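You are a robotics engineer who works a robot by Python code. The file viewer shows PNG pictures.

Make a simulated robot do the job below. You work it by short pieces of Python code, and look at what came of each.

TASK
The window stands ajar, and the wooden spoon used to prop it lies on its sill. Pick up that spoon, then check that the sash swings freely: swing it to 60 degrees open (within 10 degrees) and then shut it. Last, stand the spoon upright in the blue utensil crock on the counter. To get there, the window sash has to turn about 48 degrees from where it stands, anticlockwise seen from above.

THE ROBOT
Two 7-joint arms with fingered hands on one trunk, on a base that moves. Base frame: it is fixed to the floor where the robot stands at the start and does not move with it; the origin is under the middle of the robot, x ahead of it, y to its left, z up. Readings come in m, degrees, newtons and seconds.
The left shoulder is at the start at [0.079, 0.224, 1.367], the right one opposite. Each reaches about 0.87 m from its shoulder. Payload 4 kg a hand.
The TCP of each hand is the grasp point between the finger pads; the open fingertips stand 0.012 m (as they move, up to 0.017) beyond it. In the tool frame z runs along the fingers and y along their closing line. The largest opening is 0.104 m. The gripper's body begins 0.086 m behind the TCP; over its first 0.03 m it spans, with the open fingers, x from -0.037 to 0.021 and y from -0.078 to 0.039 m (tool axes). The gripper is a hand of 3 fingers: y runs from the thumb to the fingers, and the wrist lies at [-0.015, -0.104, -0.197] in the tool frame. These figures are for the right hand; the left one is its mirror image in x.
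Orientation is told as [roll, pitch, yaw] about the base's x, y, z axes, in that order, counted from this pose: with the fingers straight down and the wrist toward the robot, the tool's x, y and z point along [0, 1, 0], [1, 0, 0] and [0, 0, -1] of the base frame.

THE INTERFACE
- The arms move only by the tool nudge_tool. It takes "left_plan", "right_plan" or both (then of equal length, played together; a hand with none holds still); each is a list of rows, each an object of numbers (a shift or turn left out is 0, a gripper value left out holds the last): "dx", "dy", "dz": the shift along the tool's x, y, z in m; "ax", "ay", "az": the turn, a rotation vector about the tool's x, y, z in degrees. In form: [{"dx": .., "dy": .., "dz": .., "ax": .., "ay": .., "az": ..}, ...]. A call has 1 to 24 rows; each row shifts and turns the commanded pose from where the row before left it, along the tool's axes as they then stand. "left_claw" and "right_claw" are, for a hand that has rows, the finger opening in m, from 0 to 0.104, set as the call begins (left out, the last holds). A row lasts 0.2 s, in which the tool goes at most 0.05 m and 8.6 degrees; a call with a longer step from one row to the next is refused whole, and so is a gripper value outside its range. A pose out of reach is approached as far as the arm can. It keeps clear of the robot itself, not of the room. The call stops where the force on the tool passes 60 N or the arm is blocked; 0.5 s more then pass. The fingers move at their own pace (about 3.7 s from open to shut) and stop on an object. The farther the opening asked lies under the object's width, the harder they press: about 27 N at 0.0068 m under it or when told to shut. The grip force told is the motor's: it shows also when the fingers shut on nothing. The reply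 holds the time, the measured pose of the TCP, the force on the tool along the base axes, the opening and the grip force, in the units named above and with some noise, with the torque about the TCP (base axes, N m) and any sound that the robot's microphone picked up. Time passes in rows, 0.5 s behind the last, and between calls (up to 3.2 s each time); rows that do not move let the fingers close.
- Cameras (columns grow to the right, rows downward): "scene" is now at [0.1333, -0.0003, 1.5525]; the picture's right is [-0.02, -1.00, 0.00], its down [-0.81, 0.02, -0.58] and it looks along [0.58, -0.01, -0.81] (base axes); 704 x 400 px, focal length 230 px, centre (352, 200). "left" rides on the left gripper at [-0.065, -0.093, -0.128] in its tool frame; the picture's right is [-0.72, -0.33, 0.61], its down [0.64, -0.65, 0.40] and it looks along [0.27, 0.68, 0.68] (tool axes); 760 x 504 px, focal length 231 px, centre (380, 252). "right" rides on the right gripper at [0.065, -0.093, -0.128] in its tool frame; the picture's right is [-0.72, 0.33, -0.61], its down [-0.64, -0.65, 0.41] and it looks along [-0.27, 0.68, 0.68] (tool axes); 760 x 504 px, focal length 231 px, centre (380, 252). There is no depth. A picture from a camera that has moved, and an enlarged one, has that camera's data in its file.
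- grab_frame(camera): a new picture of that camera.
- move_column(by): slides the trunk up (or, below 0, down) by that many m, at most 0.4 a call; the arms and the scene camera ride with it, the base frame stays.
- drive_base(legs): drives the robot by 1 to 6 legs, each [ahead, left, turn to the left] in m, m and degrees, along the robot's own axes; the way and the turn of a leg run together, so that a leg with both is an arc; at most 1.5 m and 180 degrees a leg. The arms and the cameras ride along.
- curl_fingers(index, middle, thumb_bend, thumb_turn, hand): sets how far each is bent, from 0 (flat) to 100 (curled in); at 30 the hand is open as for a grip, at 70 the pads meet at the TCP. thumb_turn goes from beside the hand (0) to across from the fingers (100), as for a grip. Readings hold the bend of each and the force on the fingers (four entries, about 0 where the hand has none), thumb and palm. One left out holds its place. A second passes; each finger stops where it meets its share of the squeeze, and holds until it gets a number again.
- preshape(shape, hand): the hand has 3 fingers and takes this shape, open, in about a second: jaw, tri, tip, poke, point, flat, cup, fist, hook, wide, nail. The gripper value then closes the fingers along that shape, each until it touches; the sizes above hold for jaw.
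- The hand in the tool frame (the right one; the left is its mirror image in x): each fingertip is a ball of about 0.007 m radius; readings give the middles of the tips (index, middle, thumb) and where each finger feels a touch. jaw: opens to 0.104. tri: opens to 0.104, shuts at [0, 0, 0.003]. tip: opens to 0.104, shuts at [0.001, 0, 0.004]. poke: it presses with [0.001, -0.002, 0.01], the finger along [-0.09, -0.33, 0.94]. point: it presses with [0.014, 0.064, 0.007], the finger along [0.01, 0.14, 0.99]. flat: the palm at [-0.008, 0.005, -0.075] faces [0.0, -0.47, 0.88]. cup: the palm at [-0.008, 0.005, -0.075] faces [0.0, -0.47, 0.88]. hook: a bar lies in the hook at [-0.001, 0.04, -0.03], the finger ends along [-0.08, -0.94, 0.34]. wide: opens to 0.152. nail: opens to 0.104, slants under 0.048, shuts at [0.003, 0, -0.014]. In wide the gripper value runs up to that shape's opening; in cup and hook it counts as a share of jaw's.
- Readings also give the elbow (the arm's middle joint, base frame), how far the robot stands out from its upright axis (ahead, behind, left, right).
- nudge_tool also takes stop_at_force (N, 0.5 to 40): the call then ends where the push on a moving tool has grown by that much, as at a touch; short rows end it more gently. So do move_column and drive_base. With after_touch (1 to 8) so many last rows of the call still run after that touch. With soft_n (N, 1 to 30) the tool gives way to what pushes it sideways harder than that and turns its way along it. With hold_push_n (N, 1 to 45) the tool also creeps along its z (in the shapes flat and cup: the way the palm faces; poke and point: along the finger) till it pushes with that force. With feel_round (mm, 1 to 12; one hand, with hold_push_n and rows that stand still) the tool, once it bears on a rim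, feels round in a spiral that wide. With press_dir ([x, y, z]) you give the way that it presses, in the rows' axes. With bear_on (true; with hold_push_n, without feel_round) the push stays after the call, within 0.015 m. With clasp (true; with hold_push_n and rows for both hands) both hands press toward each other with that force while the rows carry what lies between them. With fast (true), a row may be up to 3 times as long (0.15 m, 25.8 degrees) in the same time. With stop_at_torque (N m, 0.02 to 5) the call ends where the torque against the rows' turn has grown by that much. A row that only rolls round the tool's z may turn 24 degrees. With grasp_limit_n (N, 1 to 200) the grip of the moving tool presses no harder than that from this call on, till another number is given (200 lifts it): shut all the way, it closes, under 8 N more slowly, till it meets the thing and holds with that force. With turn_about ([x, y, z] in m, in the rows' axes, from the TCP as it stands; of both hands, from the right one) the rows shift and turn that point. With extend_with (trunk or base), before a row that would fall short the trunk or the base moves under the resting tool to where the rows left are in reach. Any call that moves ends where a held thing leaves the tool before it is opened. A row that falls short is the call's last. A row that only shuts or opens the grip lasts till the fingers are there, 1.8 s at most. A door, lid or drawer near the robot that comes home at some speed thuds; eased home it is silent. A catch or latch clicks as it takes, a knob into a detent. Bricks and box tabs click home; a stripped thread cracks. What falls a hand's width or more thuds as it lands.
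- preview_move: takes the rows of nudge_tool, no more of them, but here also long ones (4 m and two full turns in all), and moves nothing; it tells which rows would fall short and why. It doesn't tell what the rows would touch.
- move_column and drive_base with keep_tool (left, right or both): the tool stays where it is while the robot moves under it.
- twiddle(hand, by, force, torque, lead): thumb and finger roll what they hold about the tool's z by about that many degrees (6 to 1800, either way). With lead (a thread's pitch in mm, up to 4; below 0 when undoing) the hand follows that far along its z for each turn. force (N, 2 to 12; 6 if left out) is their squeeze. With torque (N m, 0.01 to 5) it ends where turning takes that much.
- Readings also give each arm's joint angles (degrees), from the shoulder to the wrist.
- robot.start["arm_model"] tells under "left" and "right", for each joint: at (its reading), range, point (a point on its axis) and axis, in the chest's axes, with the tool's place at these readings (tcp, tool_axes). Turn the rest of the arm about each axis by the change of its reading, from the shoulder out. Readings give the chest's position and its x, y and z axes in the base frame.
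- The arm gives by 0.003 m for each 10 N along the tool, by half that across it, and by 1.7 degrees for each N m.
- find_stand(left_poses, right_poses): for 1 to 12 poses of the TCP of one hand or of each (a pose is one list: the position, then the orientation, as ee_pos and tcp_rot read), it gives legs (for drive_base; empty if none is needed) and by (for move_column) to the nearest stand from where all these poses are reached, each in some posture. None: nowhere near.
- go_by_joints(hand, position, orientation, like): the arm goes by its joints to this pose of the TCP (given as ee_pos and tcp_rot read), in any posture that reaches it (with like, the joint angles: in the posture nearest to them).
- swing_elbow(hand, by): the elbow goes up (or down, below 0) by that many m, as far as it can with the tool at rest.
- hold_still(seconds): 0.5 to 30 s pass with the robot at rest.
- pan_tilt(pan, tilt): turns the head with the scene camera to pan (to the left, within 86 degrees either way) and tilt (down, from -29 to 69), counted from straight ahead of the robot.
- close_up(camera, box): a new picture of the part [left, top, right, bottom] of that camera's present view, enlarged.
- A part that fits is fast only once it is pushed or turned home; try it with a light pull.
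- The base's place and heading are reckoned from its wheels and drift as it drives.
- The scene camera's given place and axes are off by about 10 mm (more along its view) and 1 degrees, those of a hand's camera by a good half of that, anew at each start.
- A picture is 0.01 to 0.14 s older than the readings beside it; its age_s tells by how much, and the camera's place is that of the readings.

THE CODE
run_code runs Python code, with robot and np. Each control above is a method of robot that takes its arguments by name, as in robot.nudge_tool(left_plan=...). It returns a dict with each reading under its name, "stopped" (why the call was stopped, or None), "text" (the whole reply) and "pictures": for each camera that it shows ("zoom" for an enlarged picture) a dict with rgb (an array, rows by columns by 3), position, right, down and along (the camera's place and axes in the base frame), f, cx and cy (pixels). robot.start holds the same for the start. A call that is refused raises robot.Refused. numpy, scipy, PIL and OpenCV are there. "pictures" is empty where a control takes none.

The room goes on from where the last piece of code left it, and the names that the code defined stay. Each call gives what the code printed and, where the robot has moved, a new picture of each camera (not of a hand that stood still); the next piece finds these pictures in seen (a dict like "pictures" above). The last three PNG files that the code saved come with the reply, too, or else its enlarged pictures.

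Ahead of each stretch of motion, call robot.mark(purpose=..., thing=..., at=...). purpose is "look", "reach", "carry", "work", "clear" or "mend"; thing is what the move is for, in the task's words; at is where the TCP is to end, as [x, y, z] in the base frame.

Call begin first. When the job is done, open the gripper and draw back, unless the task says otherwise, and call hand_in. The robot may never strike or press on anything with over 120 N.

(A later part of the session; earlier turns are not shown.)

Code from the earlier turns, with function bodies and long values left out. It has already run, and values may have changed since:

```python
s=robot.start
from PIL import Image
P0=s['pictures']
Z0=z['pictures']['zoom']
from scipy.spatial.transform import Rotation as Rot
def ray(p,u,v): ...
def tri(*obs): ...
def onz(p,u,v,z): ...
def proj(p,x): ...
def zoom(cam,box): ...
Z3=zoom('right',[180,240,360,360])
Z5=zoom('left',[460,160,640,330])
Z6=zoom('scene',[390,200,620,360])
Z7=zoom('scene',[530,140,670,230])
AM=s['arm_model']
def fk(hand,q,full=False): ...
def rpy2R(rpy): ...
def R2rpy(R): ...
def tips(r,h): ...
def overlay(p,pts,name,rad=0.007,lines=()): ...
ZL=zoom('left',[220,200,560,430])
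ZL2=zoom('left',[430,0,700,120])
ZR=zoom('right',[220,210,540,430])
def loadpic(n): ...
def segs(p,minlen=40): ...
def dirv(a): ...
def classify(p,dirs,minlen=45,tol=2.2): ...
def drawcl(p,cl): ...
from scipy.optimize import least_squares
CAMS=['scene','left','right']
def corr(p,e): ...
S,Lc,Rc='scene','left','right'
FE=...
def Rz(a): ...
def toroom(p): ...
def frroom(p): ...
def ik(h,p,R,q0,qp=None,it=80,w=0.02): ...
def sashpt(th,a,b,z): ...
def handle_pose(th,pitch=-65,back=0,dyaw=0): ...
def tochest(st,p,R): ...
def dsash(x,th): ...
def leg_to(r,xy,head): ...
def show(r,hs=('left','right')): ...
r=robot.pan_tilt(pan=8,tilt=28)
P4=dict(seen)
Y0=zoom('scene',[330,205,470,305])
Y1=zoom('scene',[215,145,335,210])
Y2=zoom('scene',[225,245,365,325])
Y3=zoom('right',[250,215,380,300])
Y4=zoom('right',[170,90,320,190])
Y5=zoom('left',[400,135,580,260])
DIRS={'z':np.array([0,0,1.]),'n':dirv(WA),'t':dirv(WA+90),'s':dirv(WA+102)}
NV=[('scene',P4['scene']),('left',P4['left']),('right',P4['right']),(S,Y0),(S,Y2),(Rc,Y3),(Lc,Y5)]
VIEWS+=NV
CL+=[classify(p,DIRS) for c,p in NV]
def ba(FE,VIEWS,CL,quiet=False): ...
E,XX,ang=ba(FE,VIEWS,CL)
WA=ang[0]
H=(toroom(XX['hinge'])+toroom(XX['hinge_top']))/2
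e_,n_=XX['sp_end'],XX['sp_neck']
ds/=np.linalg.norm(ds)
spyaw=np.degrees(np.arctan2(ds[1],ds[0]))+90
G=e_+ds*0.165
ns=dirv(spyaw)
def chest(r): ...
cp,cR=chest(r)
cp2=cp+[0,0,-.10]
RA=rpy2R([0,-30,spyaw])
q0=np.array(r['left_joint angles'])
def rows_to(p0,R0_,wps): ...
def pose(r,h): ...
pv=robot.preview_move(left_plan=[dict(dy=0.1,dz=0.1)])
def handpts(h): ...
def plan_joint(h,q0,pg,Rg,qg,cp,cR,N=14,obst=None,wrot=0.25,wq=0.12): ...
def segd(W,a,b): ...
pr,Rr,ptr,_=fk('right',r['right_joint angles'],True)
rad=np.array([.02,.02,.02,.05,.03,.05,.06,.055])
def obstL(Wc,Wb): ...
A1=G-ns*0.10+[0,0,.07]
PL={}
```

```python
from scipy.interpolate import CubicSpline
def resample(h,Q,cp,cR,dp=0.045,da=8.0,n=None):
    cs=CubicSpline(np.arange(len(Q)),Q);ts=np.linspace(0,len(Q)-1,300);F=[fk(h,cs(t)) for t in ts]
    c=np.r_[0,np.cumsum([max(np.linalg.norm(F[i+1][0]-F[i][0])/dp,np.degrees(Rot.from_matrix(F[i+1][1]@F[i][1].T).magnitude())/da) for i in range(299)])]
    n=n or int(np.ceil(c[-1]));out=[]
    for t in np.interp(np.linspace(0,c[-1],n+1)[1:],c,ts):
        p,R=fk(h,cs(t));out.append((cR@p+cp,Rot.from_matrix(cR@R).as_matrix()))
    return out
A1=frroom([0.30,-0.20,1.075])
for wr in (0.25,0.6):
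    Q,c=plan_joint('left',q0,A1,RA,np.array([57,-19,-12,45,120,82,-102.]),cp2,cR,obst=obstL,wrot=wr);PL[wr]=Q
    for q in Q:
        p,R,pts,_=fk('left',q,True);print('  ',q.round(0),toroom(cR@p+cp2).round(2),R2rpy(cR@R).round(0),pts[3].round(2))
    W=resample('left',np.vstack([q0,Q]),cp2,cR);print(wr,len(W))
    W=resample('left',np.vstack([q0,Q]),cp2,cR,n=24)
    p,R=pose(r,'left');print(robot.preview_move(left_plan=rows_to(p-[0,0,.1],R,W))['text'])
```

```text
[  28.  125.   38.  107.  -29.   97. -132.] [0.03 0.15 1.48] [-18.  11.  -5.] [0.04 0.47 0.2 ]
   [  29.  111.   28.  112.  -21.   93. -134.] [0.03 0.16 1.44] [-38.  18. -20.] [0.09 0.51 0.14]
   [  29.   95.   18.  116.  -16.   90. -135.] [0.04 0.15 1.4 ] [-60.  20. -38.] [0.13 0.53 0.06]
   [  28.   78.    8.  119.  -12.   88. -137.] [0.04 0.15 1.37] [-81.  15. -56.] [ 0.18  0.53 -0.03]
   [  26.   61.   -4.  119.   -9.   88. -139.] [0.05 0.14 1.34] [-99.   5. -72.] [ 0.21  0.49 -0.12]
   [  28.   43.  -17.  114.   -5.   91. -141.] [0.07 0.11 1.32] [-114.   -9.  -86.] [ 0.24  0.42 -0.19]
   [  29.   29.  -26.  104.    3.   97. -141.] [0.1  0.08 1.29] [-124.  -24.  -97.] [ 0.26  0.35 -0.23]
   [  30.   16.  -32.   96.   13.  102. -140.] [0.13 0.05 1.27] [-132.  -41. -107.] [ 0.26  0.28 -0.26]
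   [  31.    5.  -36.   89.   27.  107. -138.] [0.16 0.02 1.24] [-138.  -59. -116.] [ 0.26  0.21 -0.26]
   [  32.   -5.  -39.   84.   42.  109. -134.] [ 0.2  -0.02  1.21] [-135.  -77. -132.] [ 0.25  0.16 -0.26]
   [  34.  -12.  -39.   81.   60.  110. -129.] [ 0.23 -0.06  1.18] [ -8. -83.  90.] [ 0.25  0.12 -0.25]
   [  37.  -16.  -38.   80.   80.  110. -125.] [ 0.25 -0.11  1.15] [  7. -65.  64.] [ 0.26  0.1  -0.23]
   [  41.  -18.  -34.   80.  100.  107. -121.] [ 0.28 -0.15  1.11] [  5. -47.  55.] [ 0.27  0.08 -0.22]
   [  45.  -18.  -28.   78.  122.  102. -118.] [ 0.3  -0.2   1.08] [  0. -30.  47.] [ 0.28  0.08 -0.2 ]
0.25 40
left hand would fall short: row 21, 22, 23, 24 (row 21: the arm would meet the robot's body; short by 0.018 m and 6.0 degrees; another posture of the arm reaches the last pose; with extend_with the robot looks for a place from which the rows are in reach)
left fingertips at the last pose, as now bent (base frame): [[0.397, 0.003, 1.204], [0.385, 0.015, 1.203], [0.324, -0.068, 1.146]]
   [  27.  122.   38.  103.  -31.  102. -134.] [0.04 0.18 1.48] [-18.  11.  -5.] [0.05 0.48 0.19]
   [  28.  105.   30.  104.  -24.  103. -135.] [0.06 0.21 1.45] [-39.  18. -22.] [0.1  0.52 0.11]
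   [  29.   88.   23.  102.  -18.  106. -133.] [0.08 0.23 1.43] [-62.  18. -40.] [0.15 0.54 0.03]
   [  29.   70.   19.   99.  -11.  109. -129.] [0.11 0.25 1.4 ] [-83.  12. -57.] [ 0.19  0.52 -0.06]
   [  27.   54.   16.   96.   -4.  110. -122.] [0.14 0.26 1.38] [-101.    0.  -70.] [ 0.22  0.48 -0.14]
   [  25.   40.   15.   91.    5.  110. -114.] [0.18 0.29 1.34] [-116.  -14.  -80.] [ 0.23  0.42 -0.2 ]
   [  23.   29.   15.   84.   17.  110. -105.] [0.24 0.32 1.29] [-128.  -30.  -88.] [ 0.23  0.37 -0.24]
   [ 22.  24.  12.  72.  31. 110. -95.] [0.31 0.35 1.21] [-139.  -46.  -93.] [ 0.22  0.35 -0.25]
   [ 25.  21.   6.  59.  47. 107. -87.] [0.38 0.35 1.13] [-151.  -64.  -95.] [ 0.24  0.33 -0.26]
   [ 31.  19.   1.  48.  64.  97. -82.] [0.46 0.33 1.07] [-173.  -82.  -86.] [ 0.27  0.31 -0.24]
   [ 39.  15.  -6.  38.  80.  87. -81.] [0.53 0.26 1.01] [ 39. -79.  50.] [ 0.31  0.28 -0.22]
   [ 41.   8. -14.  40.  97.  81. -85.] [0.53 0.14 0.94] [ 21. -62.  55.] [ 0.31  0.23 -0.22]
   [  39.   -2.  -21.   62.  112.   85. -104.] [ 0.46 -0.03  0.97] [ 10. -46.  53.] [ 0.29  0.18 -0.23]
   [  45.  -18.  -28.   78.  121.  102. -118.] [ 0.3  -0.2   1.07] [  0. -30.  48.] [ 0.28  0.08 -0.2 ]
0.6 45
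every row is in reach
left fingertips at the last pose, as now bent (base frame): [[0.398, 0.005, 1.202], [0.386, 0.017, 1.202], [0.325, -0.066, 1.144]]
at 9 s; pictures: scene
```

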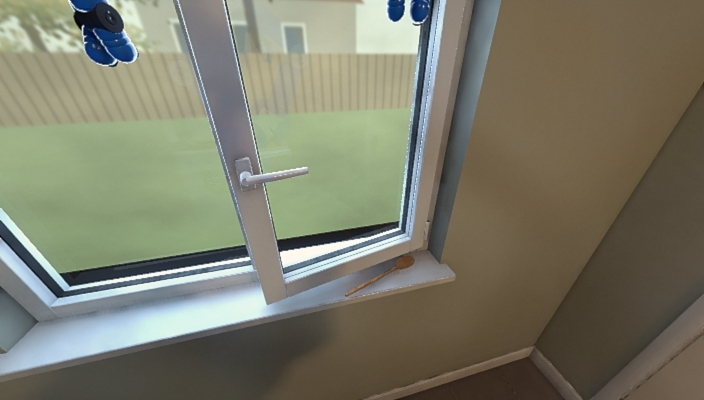

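```python
def dbox(W,lo,hi): return np.linalg.norm(W-np.clip(W,lo,hi),axis=1)+np.minimum(0,np.max(np.maximum(np.array(lo)-W,W-np.array(hi)),axis=1))
def obstL(Wc,Wb):
    Wr=Wb@Rz(-WA).T
    o=[np.maximum(0,rad+.16-segd(Wc,[0,0,-.5],[0.0,0,.25])),np.maximum(0,rad+.10-segd(Wc,pr,ptr[5])),np.maximum(0,rad+.09-segd(Wr,[.3,.14,1.42],[.33,0,1.42])),np.maximum(0,rad+.035-np.array([dsash(w,12) for w in Wr])),
       np.maximum(0,rad+.02-dbox(Wr,[.337,-.46,.96],[2,1,.988])),np.maximum(0,Wr[:,0]+rad-.39),[0.5*max(0,.13-Wc[6,1])]]
    return np.concatenate(o)*3
for a1,ra in (([0.30,-0.17,1.075],[0,-35,40]),([0.29,-0.15,1.08],[0,-35,30])):
    A1=frroom(a1);RA=rpy2R(ra)
    Q,c=plan_joint('left',q0,A1,RA,np.array([57,-19,-12,45,120,82,-102.]),cp2,cR,obst=obstL,wrot=.25)
    for q in Q:
        p,R,pts,_=fk('left',q,True);print('  ',q.round(0),toroom(cR@p+cp2).round(2),R2rpy(cR@R).round(0),pts[3].round(2))
    W=resample('left',np.vstack([q0,Q]),cp2,cR);print(len(W))
    W=resample('left',np.vstack([q0,Q]),cp2,cR,n=19)+[(G-ns*.05+[0,0,.04],rpy2R([0,-35,spyaw])),(G,rpy2R([0,-35,spyaw])),(G-ns*.02,rpy2R([0,-10,spyaw])),(G-ns*.05+[0,0,.04],rpy2R([0,-15,spyaw]))]
    p,R=pose(r,'left');print(robot.preview_move(left_plan=rows_to(p-[0,0,.1],R,W))['text']);PL[ra[2]]=Q
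```

```text
[  26.  127.   38.  105.  -29.   98. -131.] [0.03 0.15 1.48] [-17.  12.  -2.] [0.04 0.47 0.21]
   [  25.  115.   29.  109.  -21.   94. -132.] [0.04 0.16 1.45] [-37.  22. -15.] [0.08 0.5  0.16]
   [  24.  102.   19.  112.  -14.   91. -133.] [0.05 0.16 1.42] [-60.  26. -32.] [0.11 0.53 0.09]
   [  23.   89.    9.  114.   -8.   89. -134.] [0.07 0.16 1.39] [-83.  24. -49.] [0.14 0.54 0.02]
   [  20.   75.   -1.  116.   -3.   88. -136.] [0.08 0.15 1.36] [-104.   16.  -65.] [ 0.16  0.53 -0.06]
   [  21.   61.  -13.  115.    2.   88. -137.] [0.09 0.14 1.33] [-123.    4.  -77.] [ 0.19  0.49 -0.14]
   [  23.   45.  -25.  109.    9.   90. -137.] [0.12 0.11 1.3 ] [-137.  -12.  -88.] [ 0.22  0.43 -0.2 ]
   [  25.   32.  -34.  103.   19.   93. -137.] [0.15 0.08 1.28] [-149.  -29.  -96.] [ 0.23  0.37 -0.24]
   [  26.   20.  -40.   98.   31.   96. -136.] [0.18 0.04 1.25] [-160.  -48. -100.] [ 0.24  0.3  -0.27]
   [  26.    9.  -44.   95.   46.   98. -134.] [0.21 0.01 1.22] [-173.  -67. -100.] [ 0.24  0.24 -0.28]
   [  28.    1.  -46.   93.   62.  100. -132.] [ 0.24 -0.04  1.18] [131. -84. -56.] [ 0.24  0.19 -0.27]
   [  30.   -6.  -45.   93.   81.  100. -129.] [ 0.26 -0.08  1.15] [ 25. -72.  39.] [ 0.24  0.16 -0.27]
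   [  32.  -10.  -40.   93.  100.   99. -127.] [ 0.28 -0.12  1.11] [ 10. -54.  43.] [ 0.25  0.13 -0.25]
   [  36.  -12.  -33.   92.  122.   96. -124.] [ 0.3  -0.17  1.08] [  0. -35.  40.] [ 0.26  0.12 -0.24]
41
every row is in reach
left fingertips at the last pose, as now bent (base frame): [[0.464, -0.003, 1.153], [0.453, 0.009, 1.152], [0.383, -0.083, 1.123]]
   [  26.  127.   38.  104.  -29.   98. -131.] [0.04 0.15 1.48] [-18.  13.  -1.] [0.04 0.47 0.21]
   [  24.  116.   29.  107.  -20.   95. -131.] [0.05 0.16 1.45] [-38.  23. -14.] [0.08 0.5  0.16]
   [  23.  103.   19.  111.  -13.   92. -132.] [0.06 0.16 1.42] [-62.  27. -31.] [0.11 0.53 0.1 ]
   [  21.   90.    9.  113.   -7.   89. -133.] [0.07 0.16 1.39] [-86.  25. -49.] [0.14 0.54 0.02]
   [  18.   77.   -0.  115.   -1.   88. -135.] [0.09 0.16 1.36] [-108.   17.  -64.] [ 0.15  0.53 -0.05]
   [  20.   63.  -14.  114.    5.   87. -135.] [0.11 0.14 1.33] [-128.    5.  -77.] [ 0.18  0.5  -0.13]
   [  22.   49.  -26.  110.   13.   87. -135.] [0.13 0.11 1.31] [-143.  -10.  -87.] [ 0.21  0.45 -0.19]
   [  22.   36.  -35.  107.   23.   88. -135.] [0.16 0.08 1.28] [-157.  -28.  -93.] [ 0.22  0.39 -0.24]
   [  22.   24.  -42.  105.   35.   89. -136.] [0.18 0.05 1.25] [-171.  -46.  -95.] [ 0.22  0.33 -0.27]
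   [  22.   14.  -46.  103.   49.   89. -135.] [0.21 0.01 1.22] [170. -64. -90.] [ 0.21  0.27 -0.28]
   [  22.    5.  -47.  104.   66.   89. -135.] [ 0.23 -0.03  1.19] [115. -78. -47.] [ 0.21  0.22 -0.29]
   [  23.   -2.  -45.  105.   83.   89. -135.] [ 0.26 -0.07  1.15] [ 38. -70.  18.] [ 0.21  0.18 -0.29]
   [  24.   -8.  -40.  106.  103.   87. -135.] [ 0.27 -0.11  1.12] [ 14. -53.  30.] [ 0.21  0.15 -0.28]
   [  25.  -13.  -31.  105.  124.   85. -136.] [ 0.29 -0.15  1.08] [  0. -35.  30.] [ 0.22  0.13 -0.27]
41
every row is in reach
left fingertips at the last pose, as now bent (base frame): [[0.464, -0.004, 1.153], [0.452, 0.009, 1.152], [0.383, -0.083, 1.124]]
at 9 s; pictures: scene
```

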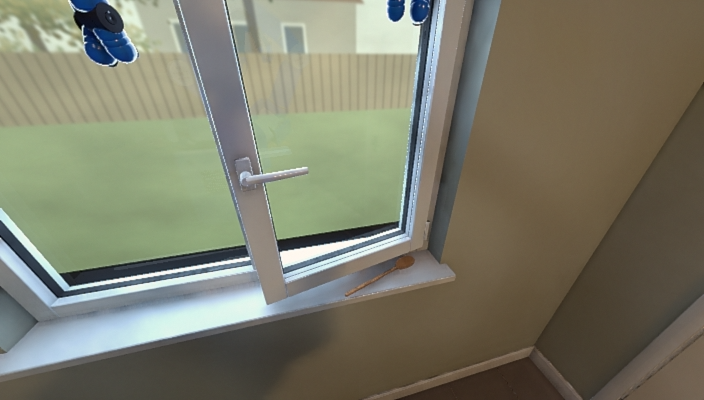

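```python
A1=frroom([0.30,-0.17,1.075])
robot.mark(purpose='reach',thing='wooden spoon',at=[float(v) for v in G])
r=robot.move_column(by=-0.10);show(r,('left',))
W=resample('left',np.vstack([q0,PL[40]]),cp2,cR,n=42)
rows=rows_to(*pose(r,'left'),W);print(rows[0])
r=robot.nudge_tool(left_plan=rows[:24],left_claw=0.035);show(r,('left',));print(W[23][0],R2rpy(W[23][1]))
print(robot.preview_move(left_plan=rows[24:])['text'])
```

```text
t 11.3 stopped None base [-0.2657, -0.0768, 7.3] chest [-0.2644, -0.0787, 1.2633]
left [-0.0509, 0.1392, 1.5158] [-0.1, 0.1, 7.2] F [1.2, 0.8, 0.1] M [0.0, 0.0, 0.01] w 0.1036 g 0.1 ff [0.1, 0.1, 0.0, 0.0, 0.1, 0.0] q [26.4, 138.3, 46.2, 101.5, -39.6, 102.4, -131.2]
{'dx': 0.0030311554539587337, 'dy': 0.0022957040624949515, 'dz': 0.012399150241406701, 'ax': 4.582509826461291, 'ay': -5.435412429262548, 'az': 2.4636754992181444}
t 17.9 stopped None base [-0.2657, -0.0768, 7.3] chest [-0.263, -0.0789, 1.2638]
left [0.0927, 0.1434, 1.2754] [-148.1, -28.2, -95.8] F [-0.1, 0.0, -0.1] M [0.0, 0.03, -0.02] w 0.0347 g 0.1 ff [0.1, 0.1, 0.1, 0.0, 0.0, 0.0] q [24.0, 31.5, -32.8, 103.6, 17.2, 92.5, -135.8]
left joints allow a turn about the tool's z of [60.0, -40.0]
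[0.0939 0.1426 1.2763] [-148.2412  -28.4683  -95.4272]
every row is in reach
left fingertips at the last pose, as now bent (base frame): [[0.365, 0.006, 1.087], [0.354, 0.019, 1.087], [0.33, -0.016, 1.059]]
at 18 s; pictures: scene, right, left
```

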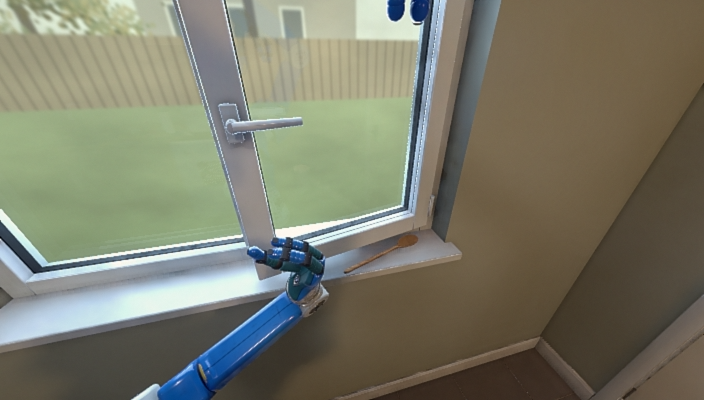

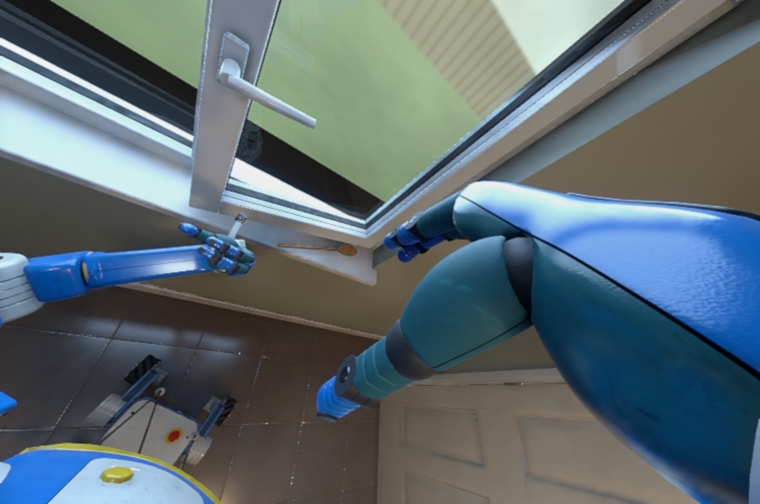

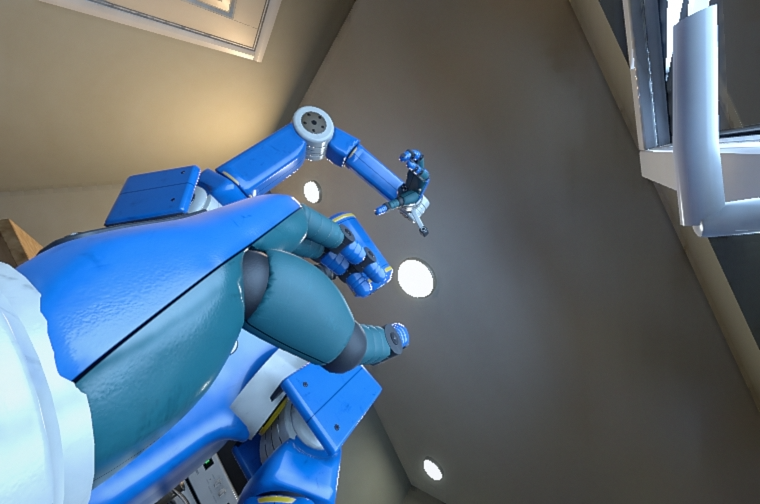

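```python
P5=dict(seen);r5=r
K0=zoom('scene',[230,220,350,320]);K1=zoom('right',[160,200,290,290])
r=robot.nudge_tool(left_plan=rows[24:]);show(r,('left',));print(r['left_fingertips'])
overlay(corr(K0,E['scene']),tips(r5,'left'),'a.png');overlay(corr(K1,E['right']),tips(r5,'left'),'b.png');
```

```text
t 22.7 stopped None base [-0.2657, -0.0768, 7.3] chest [-0.262, -0.0804, 1.2619]
left [0.3438, -0.003, 1.0754] [-0.2, -35.3, 40.1] F [-0.2, -0.9, 0.3] M [0.02, 0.01, -0.01] w 0.0342 g 0.0 ff [0.0, 0.1, 0.0, 0.0, 0.0, 0.1] q [41.9, -3.1, -41.0, 93.5, 132.8, 104.9, -117.6]
left joints allow a turn about the tool's z of [50.0, -30.0]
[[-0.0059, 0.0244, 0.0041], [0.0104, 0.0249, 0.0037], [0.0008, -0.0254, 0.0029]]
at 23 s; pictures: scene, left, a.png, b.png
```

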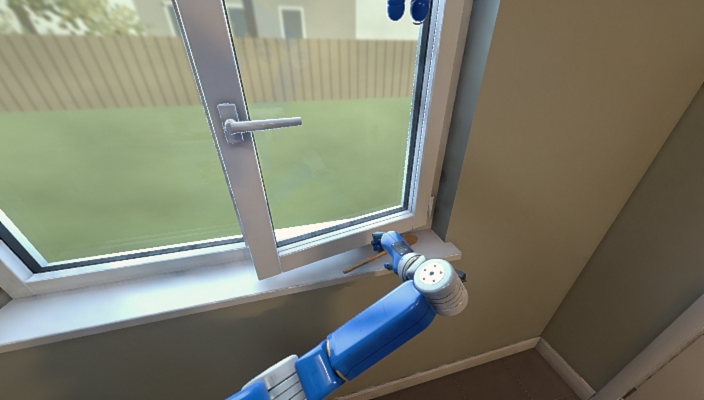

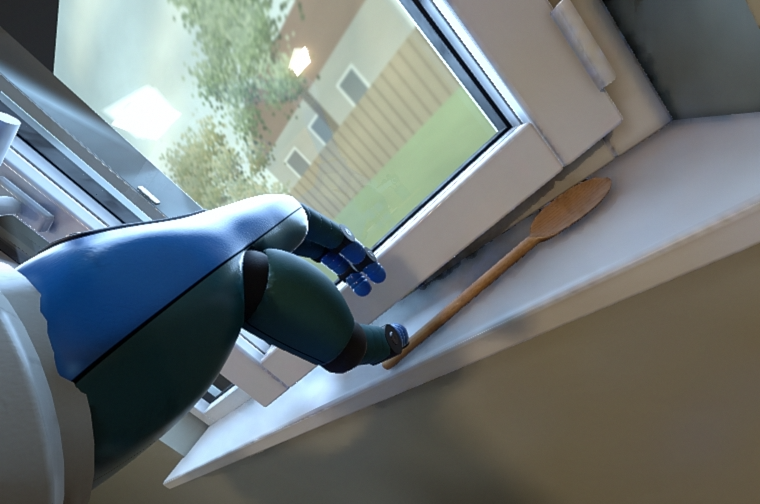

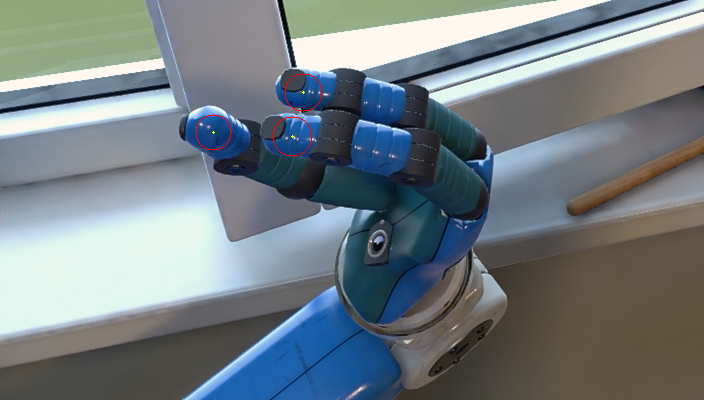

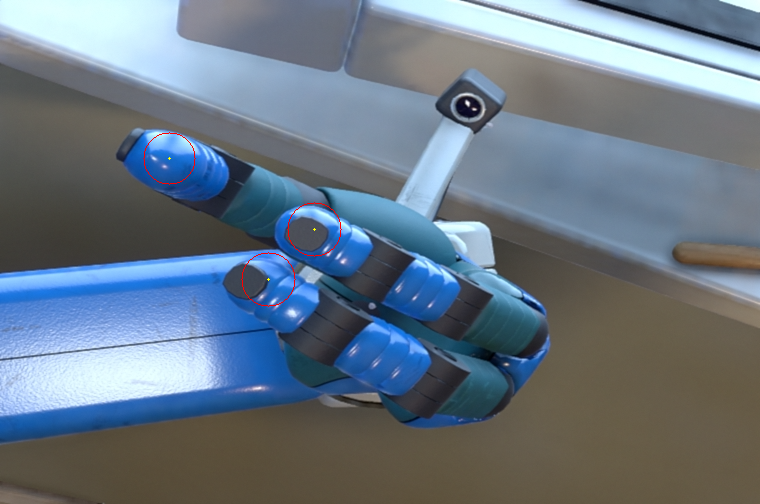

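```python
P6=dict(seen);r6=r
K2=zoom('left',[470,0,760,270]);K3=zoom('left',[280,190,480,390]);K4=zoom('right',[270,190,420,330])
```

```text
at 23 s; pictures: 045_zoom.png, 046_zoom.png, 047_zoom.png
```

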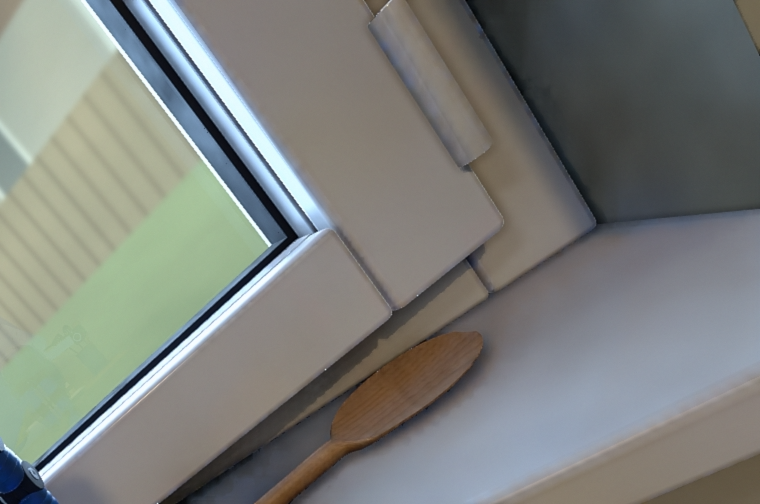

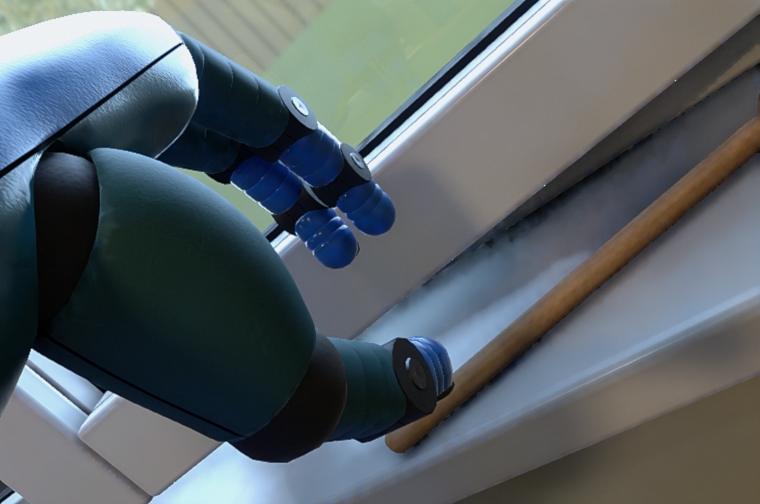

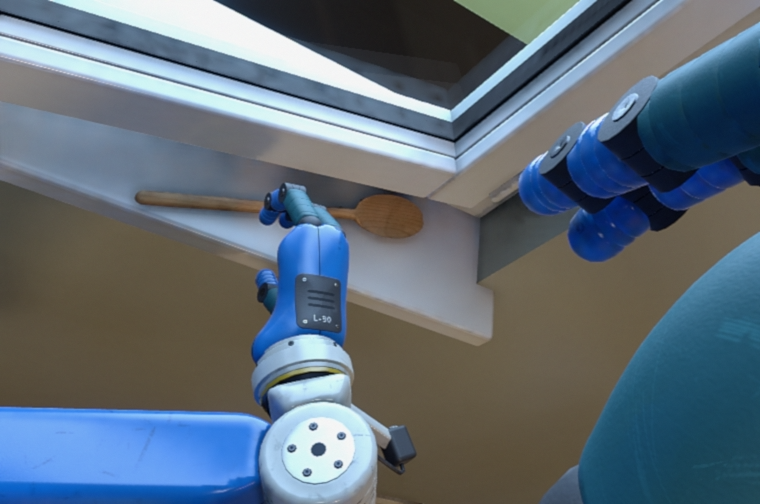

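```python
FE['sp_end']+=[(Lc,K3,390,447),(Rc,K4,136,197),(S,K0,568,210)]
FE['sp_neck']+=[(Lc,K2,338,446),(Rc,K4,356,215)]
FE['sp_tip']+=[(Lc,K2,478,335),(Rc,K4,423,219)]
FE['hinge']+=[(Lc,K2,474,158)]
FE['hinge_top']+=[(Lc,K2,385,11)]
FE['joint_h']+=[(Lc,K2,392,312),(S,Y0,390,187),(Rc,Y3,553,241),(Lc,Y5,326,167),(Rc,K4,427,198)]
FE['sill_back']+=[(Lc,K2,597,224),(Rc,K4,479,218)]
FE['reveal']+=[(Rc,K4,477,284)]
FE['bead_h']+=[(Rc,K4,455,158)]
FE['glass_h']+=[(Rc,K4,454,142),(Lc,K2,298,236)]
FE['joint_f']+=[(Lc,K3,152,497),(Rc,K1,344,71)]
FE['free_c']+=[(Lc,P6['left'],266,407),(Rc,K1,177,38),(S,K0,229,242)]
NV=[('left',P6['left']),('left',K2),('scene',P6['scene'])]
VIEWS+=NV;CL+=[classify(p,DIRS) for c,p in NV]
E,XX,ang=ba(FE,VIEWS,CL)
def intool(p,c,r,h):
    q=corr(p,E[c]);t,R=pose(r,h);q['position']=R.T@(q['position']-t)
    for a in ('right','down','along'): q[a]=R.T@q[a]
    return q
k0,k1,k3,k4=intool(K0,S,r5,'left'),intool(K1,Rc,r5,'left'),intool(K3,Lc,r6,'left'),intool(K4,Rc,r6,'left')
print('index tip',tri((k0,294,88),(k1,302,231),(k3,374,213)))
print('middle tip',tri((k0,279,134),(k1,250,283),(k3,337,247),(k4,268,216)))
print('thumb tip',tri((k0,206,128),(k1,160,160),(k3,427,366),(k4,266,279)))
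print('index dip',tri((k0,348,90),(k1,378,268),(k3,340,175)))
print('index pip',tri((k0,412,105),(k1,462,307),(k3,286,122)))
print('middle dip',tri((k0,333,138),(k1,330,325),(k3,297,212)))
print('middle pip',tri((k0,415,157),(k1,432,378),(k3,232,160)))
print('cam',tri((k1,468,106),(k4,401,445)))
```

```text
scene [-0.93 -0.17  0.68] [-0.0027  0.0023 -0.0093]
left [0.05 0.78 0.26] [-0.0001 -0.0018  0.0037]
right [-0.07  0.42 -0.09] [0.0008 0.0004 0.015 ]
wall,sash [ 28.8685 130.8588] odo [ 0.0023 -0.0007 -0.0501] cost 251.8450825619184
sp_end [ 0.3525 -0.0686  0.9849] [0.0008 0.0011 0.0016] [2, 1, 0, 0, 1, 1, 1, 1, 0, 0]
sp_neck [ 0.4212 -0.2728  0.9873] [0.0012 0.0012 0.0017] [1, 0, 0, 1, 1, 0, 0, 1]
sp_tip [ 0.4515 -0.3565  0.9833] [0.0014 0.0012 0.0017] [1, 1, 1, 2, 2, 0, 2, 0]
reveal [ 0.4034 -0.438   0.978 ] [0.0023 0.0015 0.0031] [1, 0, 0, 0, 1, 0, 0]
hinge [ 0.4592 -0.3953  1.0583] [0.0014 0.0012 0.0016] [0, 1, 2, 2, 0, 1, 0]
bead_h [ 0.4717 -0.332   1.0764] [0.0023 0.0013 0.0028] [0, 0, 1, 0, 0, 0, 0]
h_end [0.3388 0.004  1.4188] [0.0009 0.0011 0.0016] [1, 2, 1, 2, 1, 1]
free_c [0.349  0.1598 1.0191] [0.0008 0.0013 0.0018] [0, 1, 0, 2, 0, 3, 2]
joint_f [0.3617 0.1008 1.0203] [0.0007 0.0012 0.0017] [0, 3, 1, 1, 0, 4]
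bead_f [0.3763 0.1026 1.081 ] [0.001  0.0014 0.0024] [1, 1, 1, 0]
joint_h [ 0.4533 -0.3354  1.021 ] [0.0013 0.0012 0.0016] [1, 2, 1, 2, 1, 1, 1, 1]
floor1 [ 0.1541 -1.0058  0.    ] [0.0026 0.0029 0.002 ] [1, 1]
floor2 [ 0.3872 -1.2537 -0.0001] [0.0032 0.0033 0.002 ] [2, 1]
floor3 [ 0.1518 -0.6783 -0.0001] [0.0023 0.0026 0.002 ] [5, 3]
hinge_top [ 0.4628 -0.3981  1.1371] [0.0012 0.0012 0.0015] [0, 0, 0, 3, 1, 0]
glass_h [ 0.4895 -0.3277  1.0799] [0.0013 0.0012 0.0016] [1, 2, 0, 1, 0, 1, 1, 3]
h_piv [0.3105 0.1234 1.4185] [0.0019 0.0018 0.0022] [0, 1, 1]
plate_tl [0.3435 0.1419 1.4539] [0.0021 0.0021 0.0021] [1, 1, 2]
sill_back [ 0.4861 -0.4327  0.9824] [0.0022 0.0013 0.0019] [0, 2, 0, 0, 1, 1]
sill_c [ 0.3444 -0.463   0.9768] [0.0021 0.0016 0.003 ] [0, 1, 2, 0, 0, 0]
index tip (array([-0.0057,  0.0235,  0.0046]), [0.001, 0.0005, 0.0014])
middle tip (array([0.0115, 0.0242, 0.0061]), [0.001, 0.0007, 0.0017, 0.0005])
thumb tip (array([-0.    , -0.0263,  0.004 ]), [0.0004, 0.0003, 0.0, 0.0005])
index dip (array([-0.0077,  0.0337, -0.0098]), [0.0018, 0.001, 0.0024])
index pip (array([-0.0094,  0.043 , -0.032 ]), [0.001, 0.0019, 0.0027])
middle dip (array([ 0.0104,  0.0332, -0.0102]), [0.0026, 0.0018, 0.0024])
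middle pip (array([ 0.0107,  0.0468, -0.0346]), [0.0017, 0.0033, 0.0043])
cam (array([-0.0676, -0.1041, -0.1475]), [0.0016, 0.0016])
at 23 s; pictures: none, as the robot has not moved
```

```python
WA=ang[0];H=(toroom(XX['hinge'])+toroom(XX['hinge_top']))/2;H[2]=0
kr=intool(K4,Rc,r6,'right');zl2=intool(ZL2,Lc,s,'right');zr=intool(ZR,Rc,s,'right');l5=intool(P5['left'],Lc,r5,'right')
print('idx dip',tri((kr,560,146),(zl2,82,78)))
print('idx tip',tri((kr,543,189),(zl2,113,120)))
print('mid tip',tri((kr,595,236),(zl2,164,73)))
def onx(p,u,v,x):
    o,d=ray(p,u,v);return (o+d*(x-o[0])/d[0]).round(4)
print('open dip',onx(kr,560,146,.015),'pip',onx(kr,624,106,.017))
print('0.034 dip',onx(k3,357,160,-.015),'pip',onx(k3,299,106,-.017))
print('thumb',tri((zr,262,447),(zl2,575,110)))
T=np.array(r6['right_fingertips'])
overlay(zr,T,'a.png');overlay(zl2,T,'b.png')
Image.fromarray(P5['left']['rgb'][135:250,360:450]).resize((720,920),Image.BICUBIC).save('c.png');print(l5['position'])
```

```text
idx dip (array([ 0.0135,  0.0541, -0.0125]), [0.0004, 0.0004])
idx tip (array([0.0048, 0.062 , 0.0062]), [0.0001, 0.0001])
mid tip (array([-0.0152,  0.0665,  0.01  ]), [0.0001, 0.0001])
open dip [ 0.015   0.0508 -0.0154] pip [ 0.017   0.0425 -0.0385]
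0.034 dip [-0.015   0.0274 -0.0144] pip [-0.017   0.0328 -0.0382]
thumb (array([ 0.0027, -0.0634,  0.0004]), [0.0018, 0.0018])
[0.1884 0.2072 0.3699]
at 23 s; pictures: a.png, b.png, c.png
```

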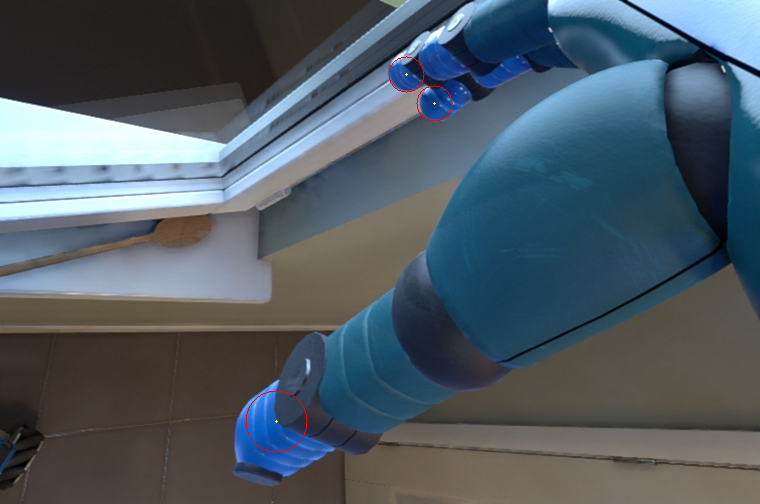

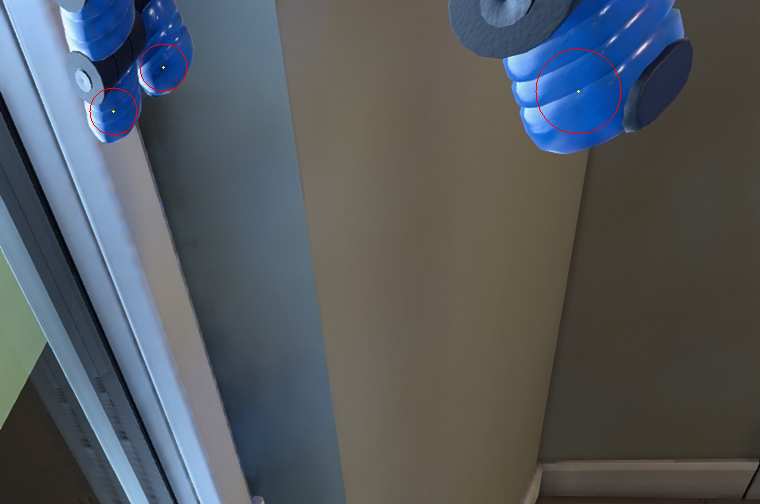

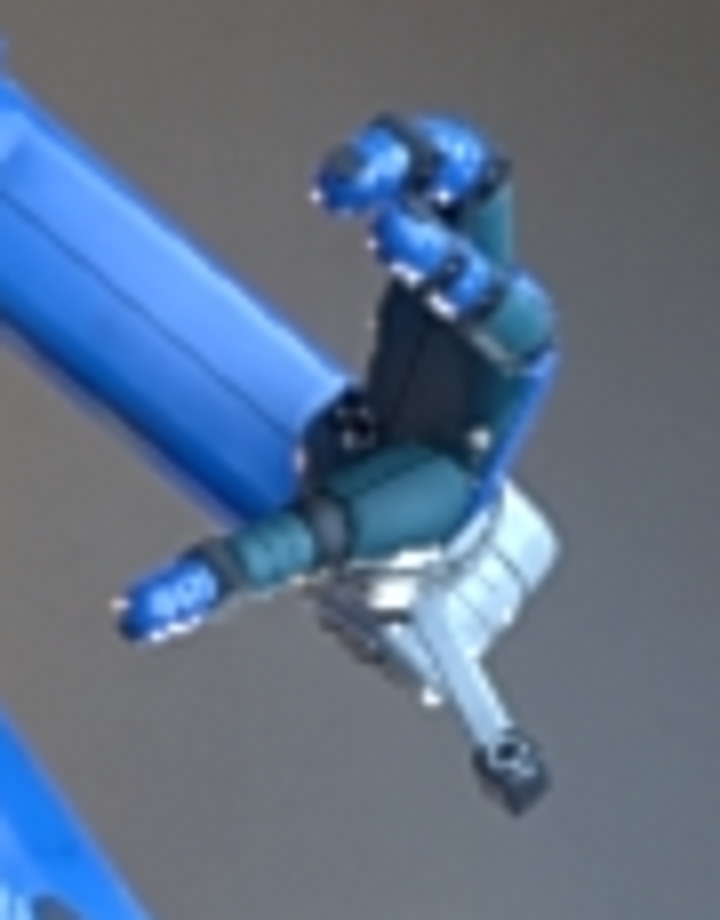

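```python
print('open mid dip',tri((kr,655,205),(l5,410.6,153.5)),onx(kr,655,205,-.011))
print('open mid pip',tri((kr,752,160),(l5,421,157)),onx(kr,752,160,-.011))
print('0.034 mid dip',onx(k3,297,212,.0105),'pip',onx(k3,232,158,.0105),onx(k0,324,161,.018),onx(k0,405,180,.019))
K5=zoom('right',[370,190,500,290])
p=P0['right'];Image.fromarray(p['rgb'][0:150,0:130]).resize((780,900),Image.BICUBIC).save('a.png')
k5=intool(K5,Rc,r6,'right')
overlay(k5,[[-.011,y,z] for y in (.04,.05,.06,.07) for z in (0,-.02,-.04,-.06)],'b.png',rad=.0005)
rr0=intool(p,Rc,s,'left')
q=dict(rr0);q['rgb']=np.array(Image.open('a.png'));q['f']*=6;q['cx']*=6;q['cy']*=6
overlay(q,[[.011,y,z] for y in (.04,.05,.06,.07) for z in (0,-.02,-.04)],'a.png',rad=.0005);print(q['position'])
```

```text
open mid dip (array([-0.0121,  0.0649, -0.0142]), [0.0032, 0.0032]) [-0.011   0.0571 -0.0167]
open mid pip (array([-0.0083,  0.0598, -0.0451]), [0.0065, 0.0065]) [-0.011   0.0534 -0.0433]
0.034 mid dip [ 0.0105  0.0289 -0.0136] pip [ 0.0105  0.0399 -0.0363] [ 0.018   0.0357 -0.0051] [ 0.019   0.0496 -0.0296]
[-0.1233 -0.0171 -0.1444]
at 23 s; pictures: b.png, a.png
```

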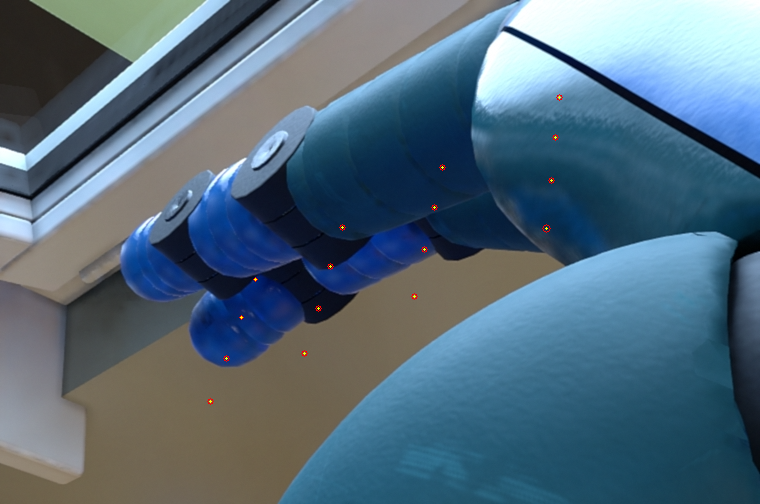

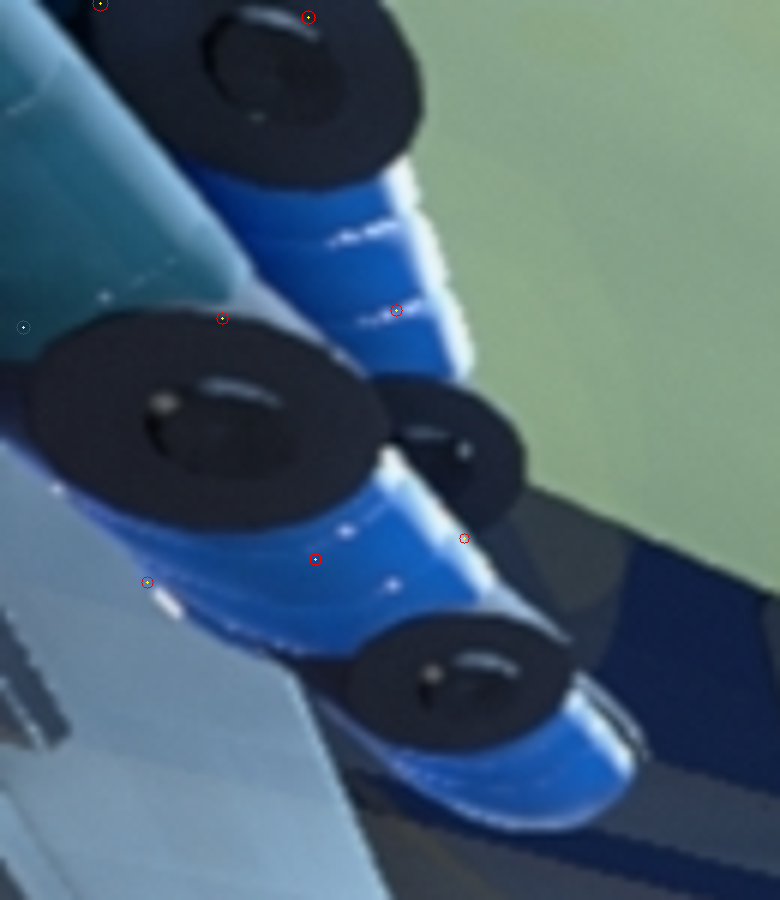

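```python
from scipy.spatial.transform import Slerp
from scipy.interpolate import PchipInterpolator
e_,n_=XX['sp_end'],XX['sp_neck'];ds=(n_-e_);ds[2]=0;ds/=np.linalg.norm(ds)
spyaw=np.degrees(np.arctan2(ds[1],ds[0]))+90;ns=dirv(spyaw);ZS=0.979
G=e_+ds*0.177;G[2]=ZS;print(spyaw,G,toroom(G))
TP=np.array([0,.0585,.004])
def tippose(u,h,phi,tp=TP):
    R=rpy2R([0,-phi,spyaw]);return G+ns*u+[0,0,h]-R@tp,R
def path(poses,n,ts=None):
    P=np.array([p for p,R in poses]);Rs=Rot.from_matrix([R for p,R in poses])
    if ts is None: ts=np.r_[0,np.cumsum([max(np.linalg.norm(P[i+1]-P[i])/.045,np.degrees((Rs[i+1]*Rs[i].inv()).magnitude())/8) for i in range(len(P)-1)])]
    t=np.linspace(0,ts[-1],n+1)[1:];t[-1]=ts[-1]
    return list(zip(PchipInterpolator(ts,P)(t),Slerp(ts,Rs)(t).as_matrix()))
p,R=pose(r,'left');t=p+R@TP-G;print('now u,h',t@ns,t[2],t@ds)
W=path([pose(r,'left'),tippose(-.018,.045,26),tippose(.004,.026,23)],14)
rows=rows_to(p,R,W)
pv=robot.preview_move(left_plan=rows_to(p,R,W+[tippose(.0155,.008,22),tippose(.012,.008,3),tippose(-.02,.06,10)]));print(pv['text'])
if pv['text'].startswith('every'):
    robot.mark(purpose='reach',thing='wooden spoon',at=[float(v) for v in tippose(.0155,.008,22)[0]])
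    r=robot.nudge_tool(left_plan=rows,left_claw=0.104);show(r,('left',));CMD=W[-1];print(CMD[0],R2rpy(CMD[1]))
    print([[round(float(v),4) for v in ((t-G)@ns,(t-G)[2],(t-G)@ds)] for t in tips(r,'left')])
    K6=zoom('left',[270,140,570,380]);K7=zoom('right',[270,200,400,300]);K8=zoom('scene',[330,200,450,290])
    ln=[(XX['sp_end'],XX['sp_neck']),(XX['joint_h'],XX['joint_f'])]
    for k,c,n in ((K6,Lc,'a'),(K7,Rc,'b'),(K8,S,'c')): overlay(corr(k,E[c]),tips(r,'left'),n+'.png',lines=ln)
```

```text
47.468767003972474 [ 0.4723 -0.0096  0.979 ] [ 0.409  -0.2364  0.979 ]
now u,h -0.032379356565085865 0.12694014055487235 -0.0926950473838015
every row is in reach
left fingertips at the last pose, as now bent (base frame): [[0.441, -0.053, 1.034], [0.428, -0.043, 1.034], [0.403, -0.086, 1.026]]
t 26.0 stopped None base [-0.2657, -0.0768, 7.3] chest [-0.2615, -0.0805, 1.2617]
left [0.4378, -0.0492, 0.986] [0.1, -23.0, 47.6] F [-0.1, -0.4, 0.1] M [0.01, -0.01, -0.03] w 0.0985 g 0.0 ff [0.0, 0.0, 0.1, 0.1, 0.0, 0.1] q [67.3, -9.7, -46.4, 42.1, 164.8, 94.3, -88.6]
left joints allow a turn about the tool's z of [60.0, 0.0]
[ 0.4375 -0.0475  0.9858] [  0.     -23.      47.4688]
[[0.0011, 0.027, 0.0067], [0.0029, 0.0261, -0.0103], [-0.1068, -0.0185, 0.0013]]
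at 26 s; pictures: scene, left, a.png, b.png, c.png
```

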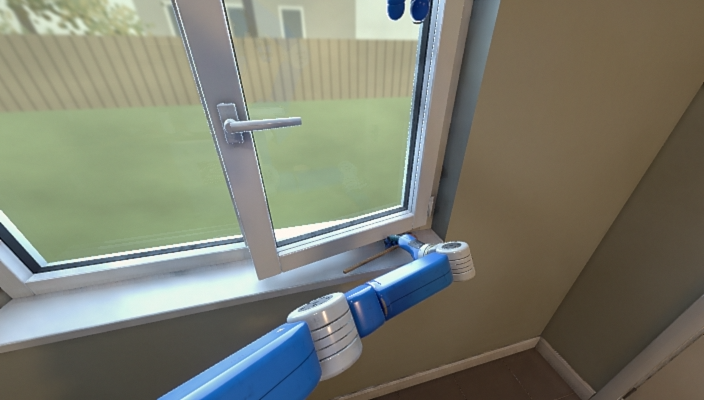

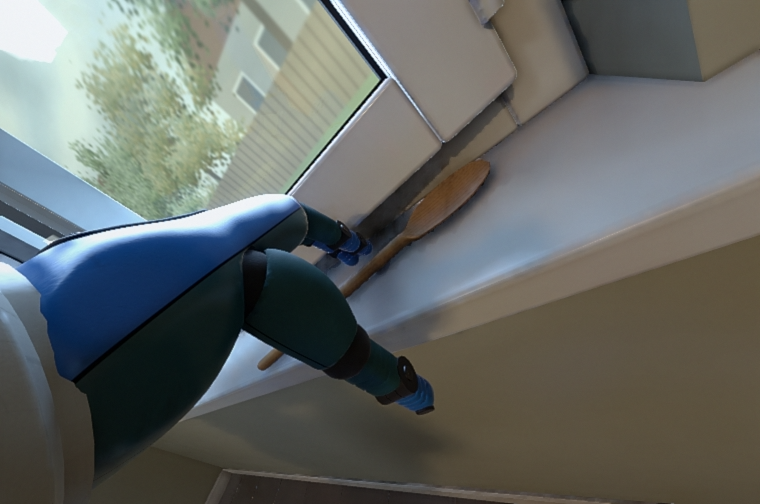

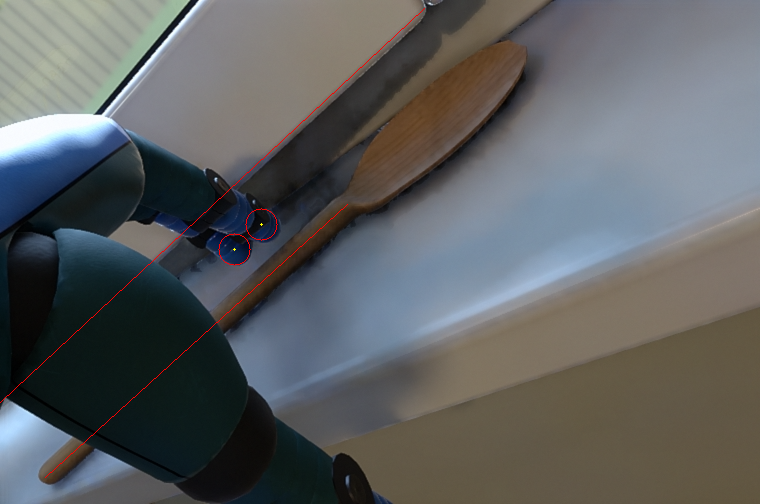

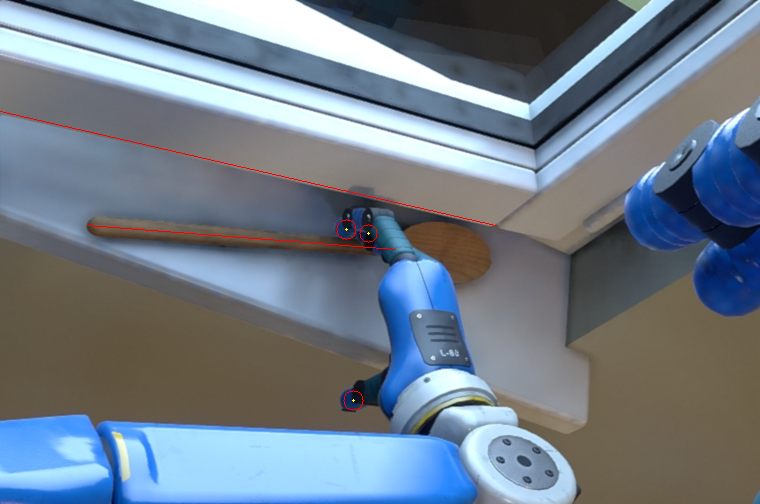

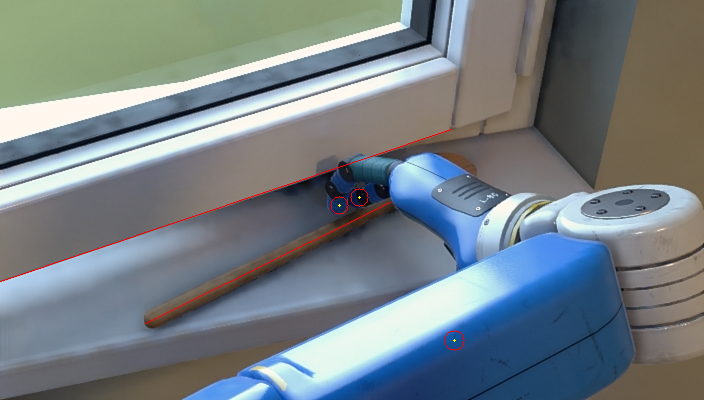

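```python
def tipinfo(r): print('tips u,h,s',[[round(float(v),4) for v in ((t-G)@ns,(t-G)[2],(t-G)@ds)] for t in tips(r,'left')])
W=path([pose(r,'left'),tippose(.0125,.019,23),tippose(.0155,.008,22)],6)
rows=rows_to(*pose(r,'left'),W)
pv=robot.preview_move(left_plan=rows_to(*pose(r,'left'),W+[tippose(.012,.008,3),tippose(-.02,.06,10)]));print(pv['text'])
if pv['text'].startswith('every'):
    r=robot.nudge_tool(left_plan=rows,stop_at_force=3);show(r,('left',));tipinfo(r)
    K6=zoom('left',[270,140,570,380]);K7=zoom('right',[270,200,400,300]);K8=zoom('scene',[330,200,450,290])
    for k,c,n in ((K6,Lc,'a'),(K7,Rc,'b'),(K8,S,'c')): overlay(corr(k,E[c]),tips(r,'left'),n+'.png',lines=ln)
```

```text
every row is in reach
left fingertips at the last pose, as now bent (base frame): [[0.462, -0.028, 1.04], [0.451, -0.015, 1.039], [0.379, -0.109, 1.021]]
t 27.7 stopped None base [-0.2657, -0.0768, 7.3] chest [-0.2618, -0.0807, 1.2617]
left [0.444, -0.0384, 0.9695] [0.4, -22.0, 47.0] F [0.5, -0.2, 1.6] M [0.0, -0.03, 0.02] w 0.0985 g 0.0 ff [0.9, 0.0, 0.1, 0.0, 0.1, 0.1] q [67.0, -9.8, -45.5, 38.7, 164.9, 90.6, -88.6]
left_touch [[-0.007, 0.0465, -0.0052], None, None]
left joints allow a turn about the tool's z of [60.0, 0.0]
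tips u,h,s [[0.0136, 0.0096, 0.0046], [0.0155, 0.0087, -0.0124], [-0.095, -0.0341, -0.002]]
at 28 s; pictures: scene, left, a.png, b.png, c.png
```

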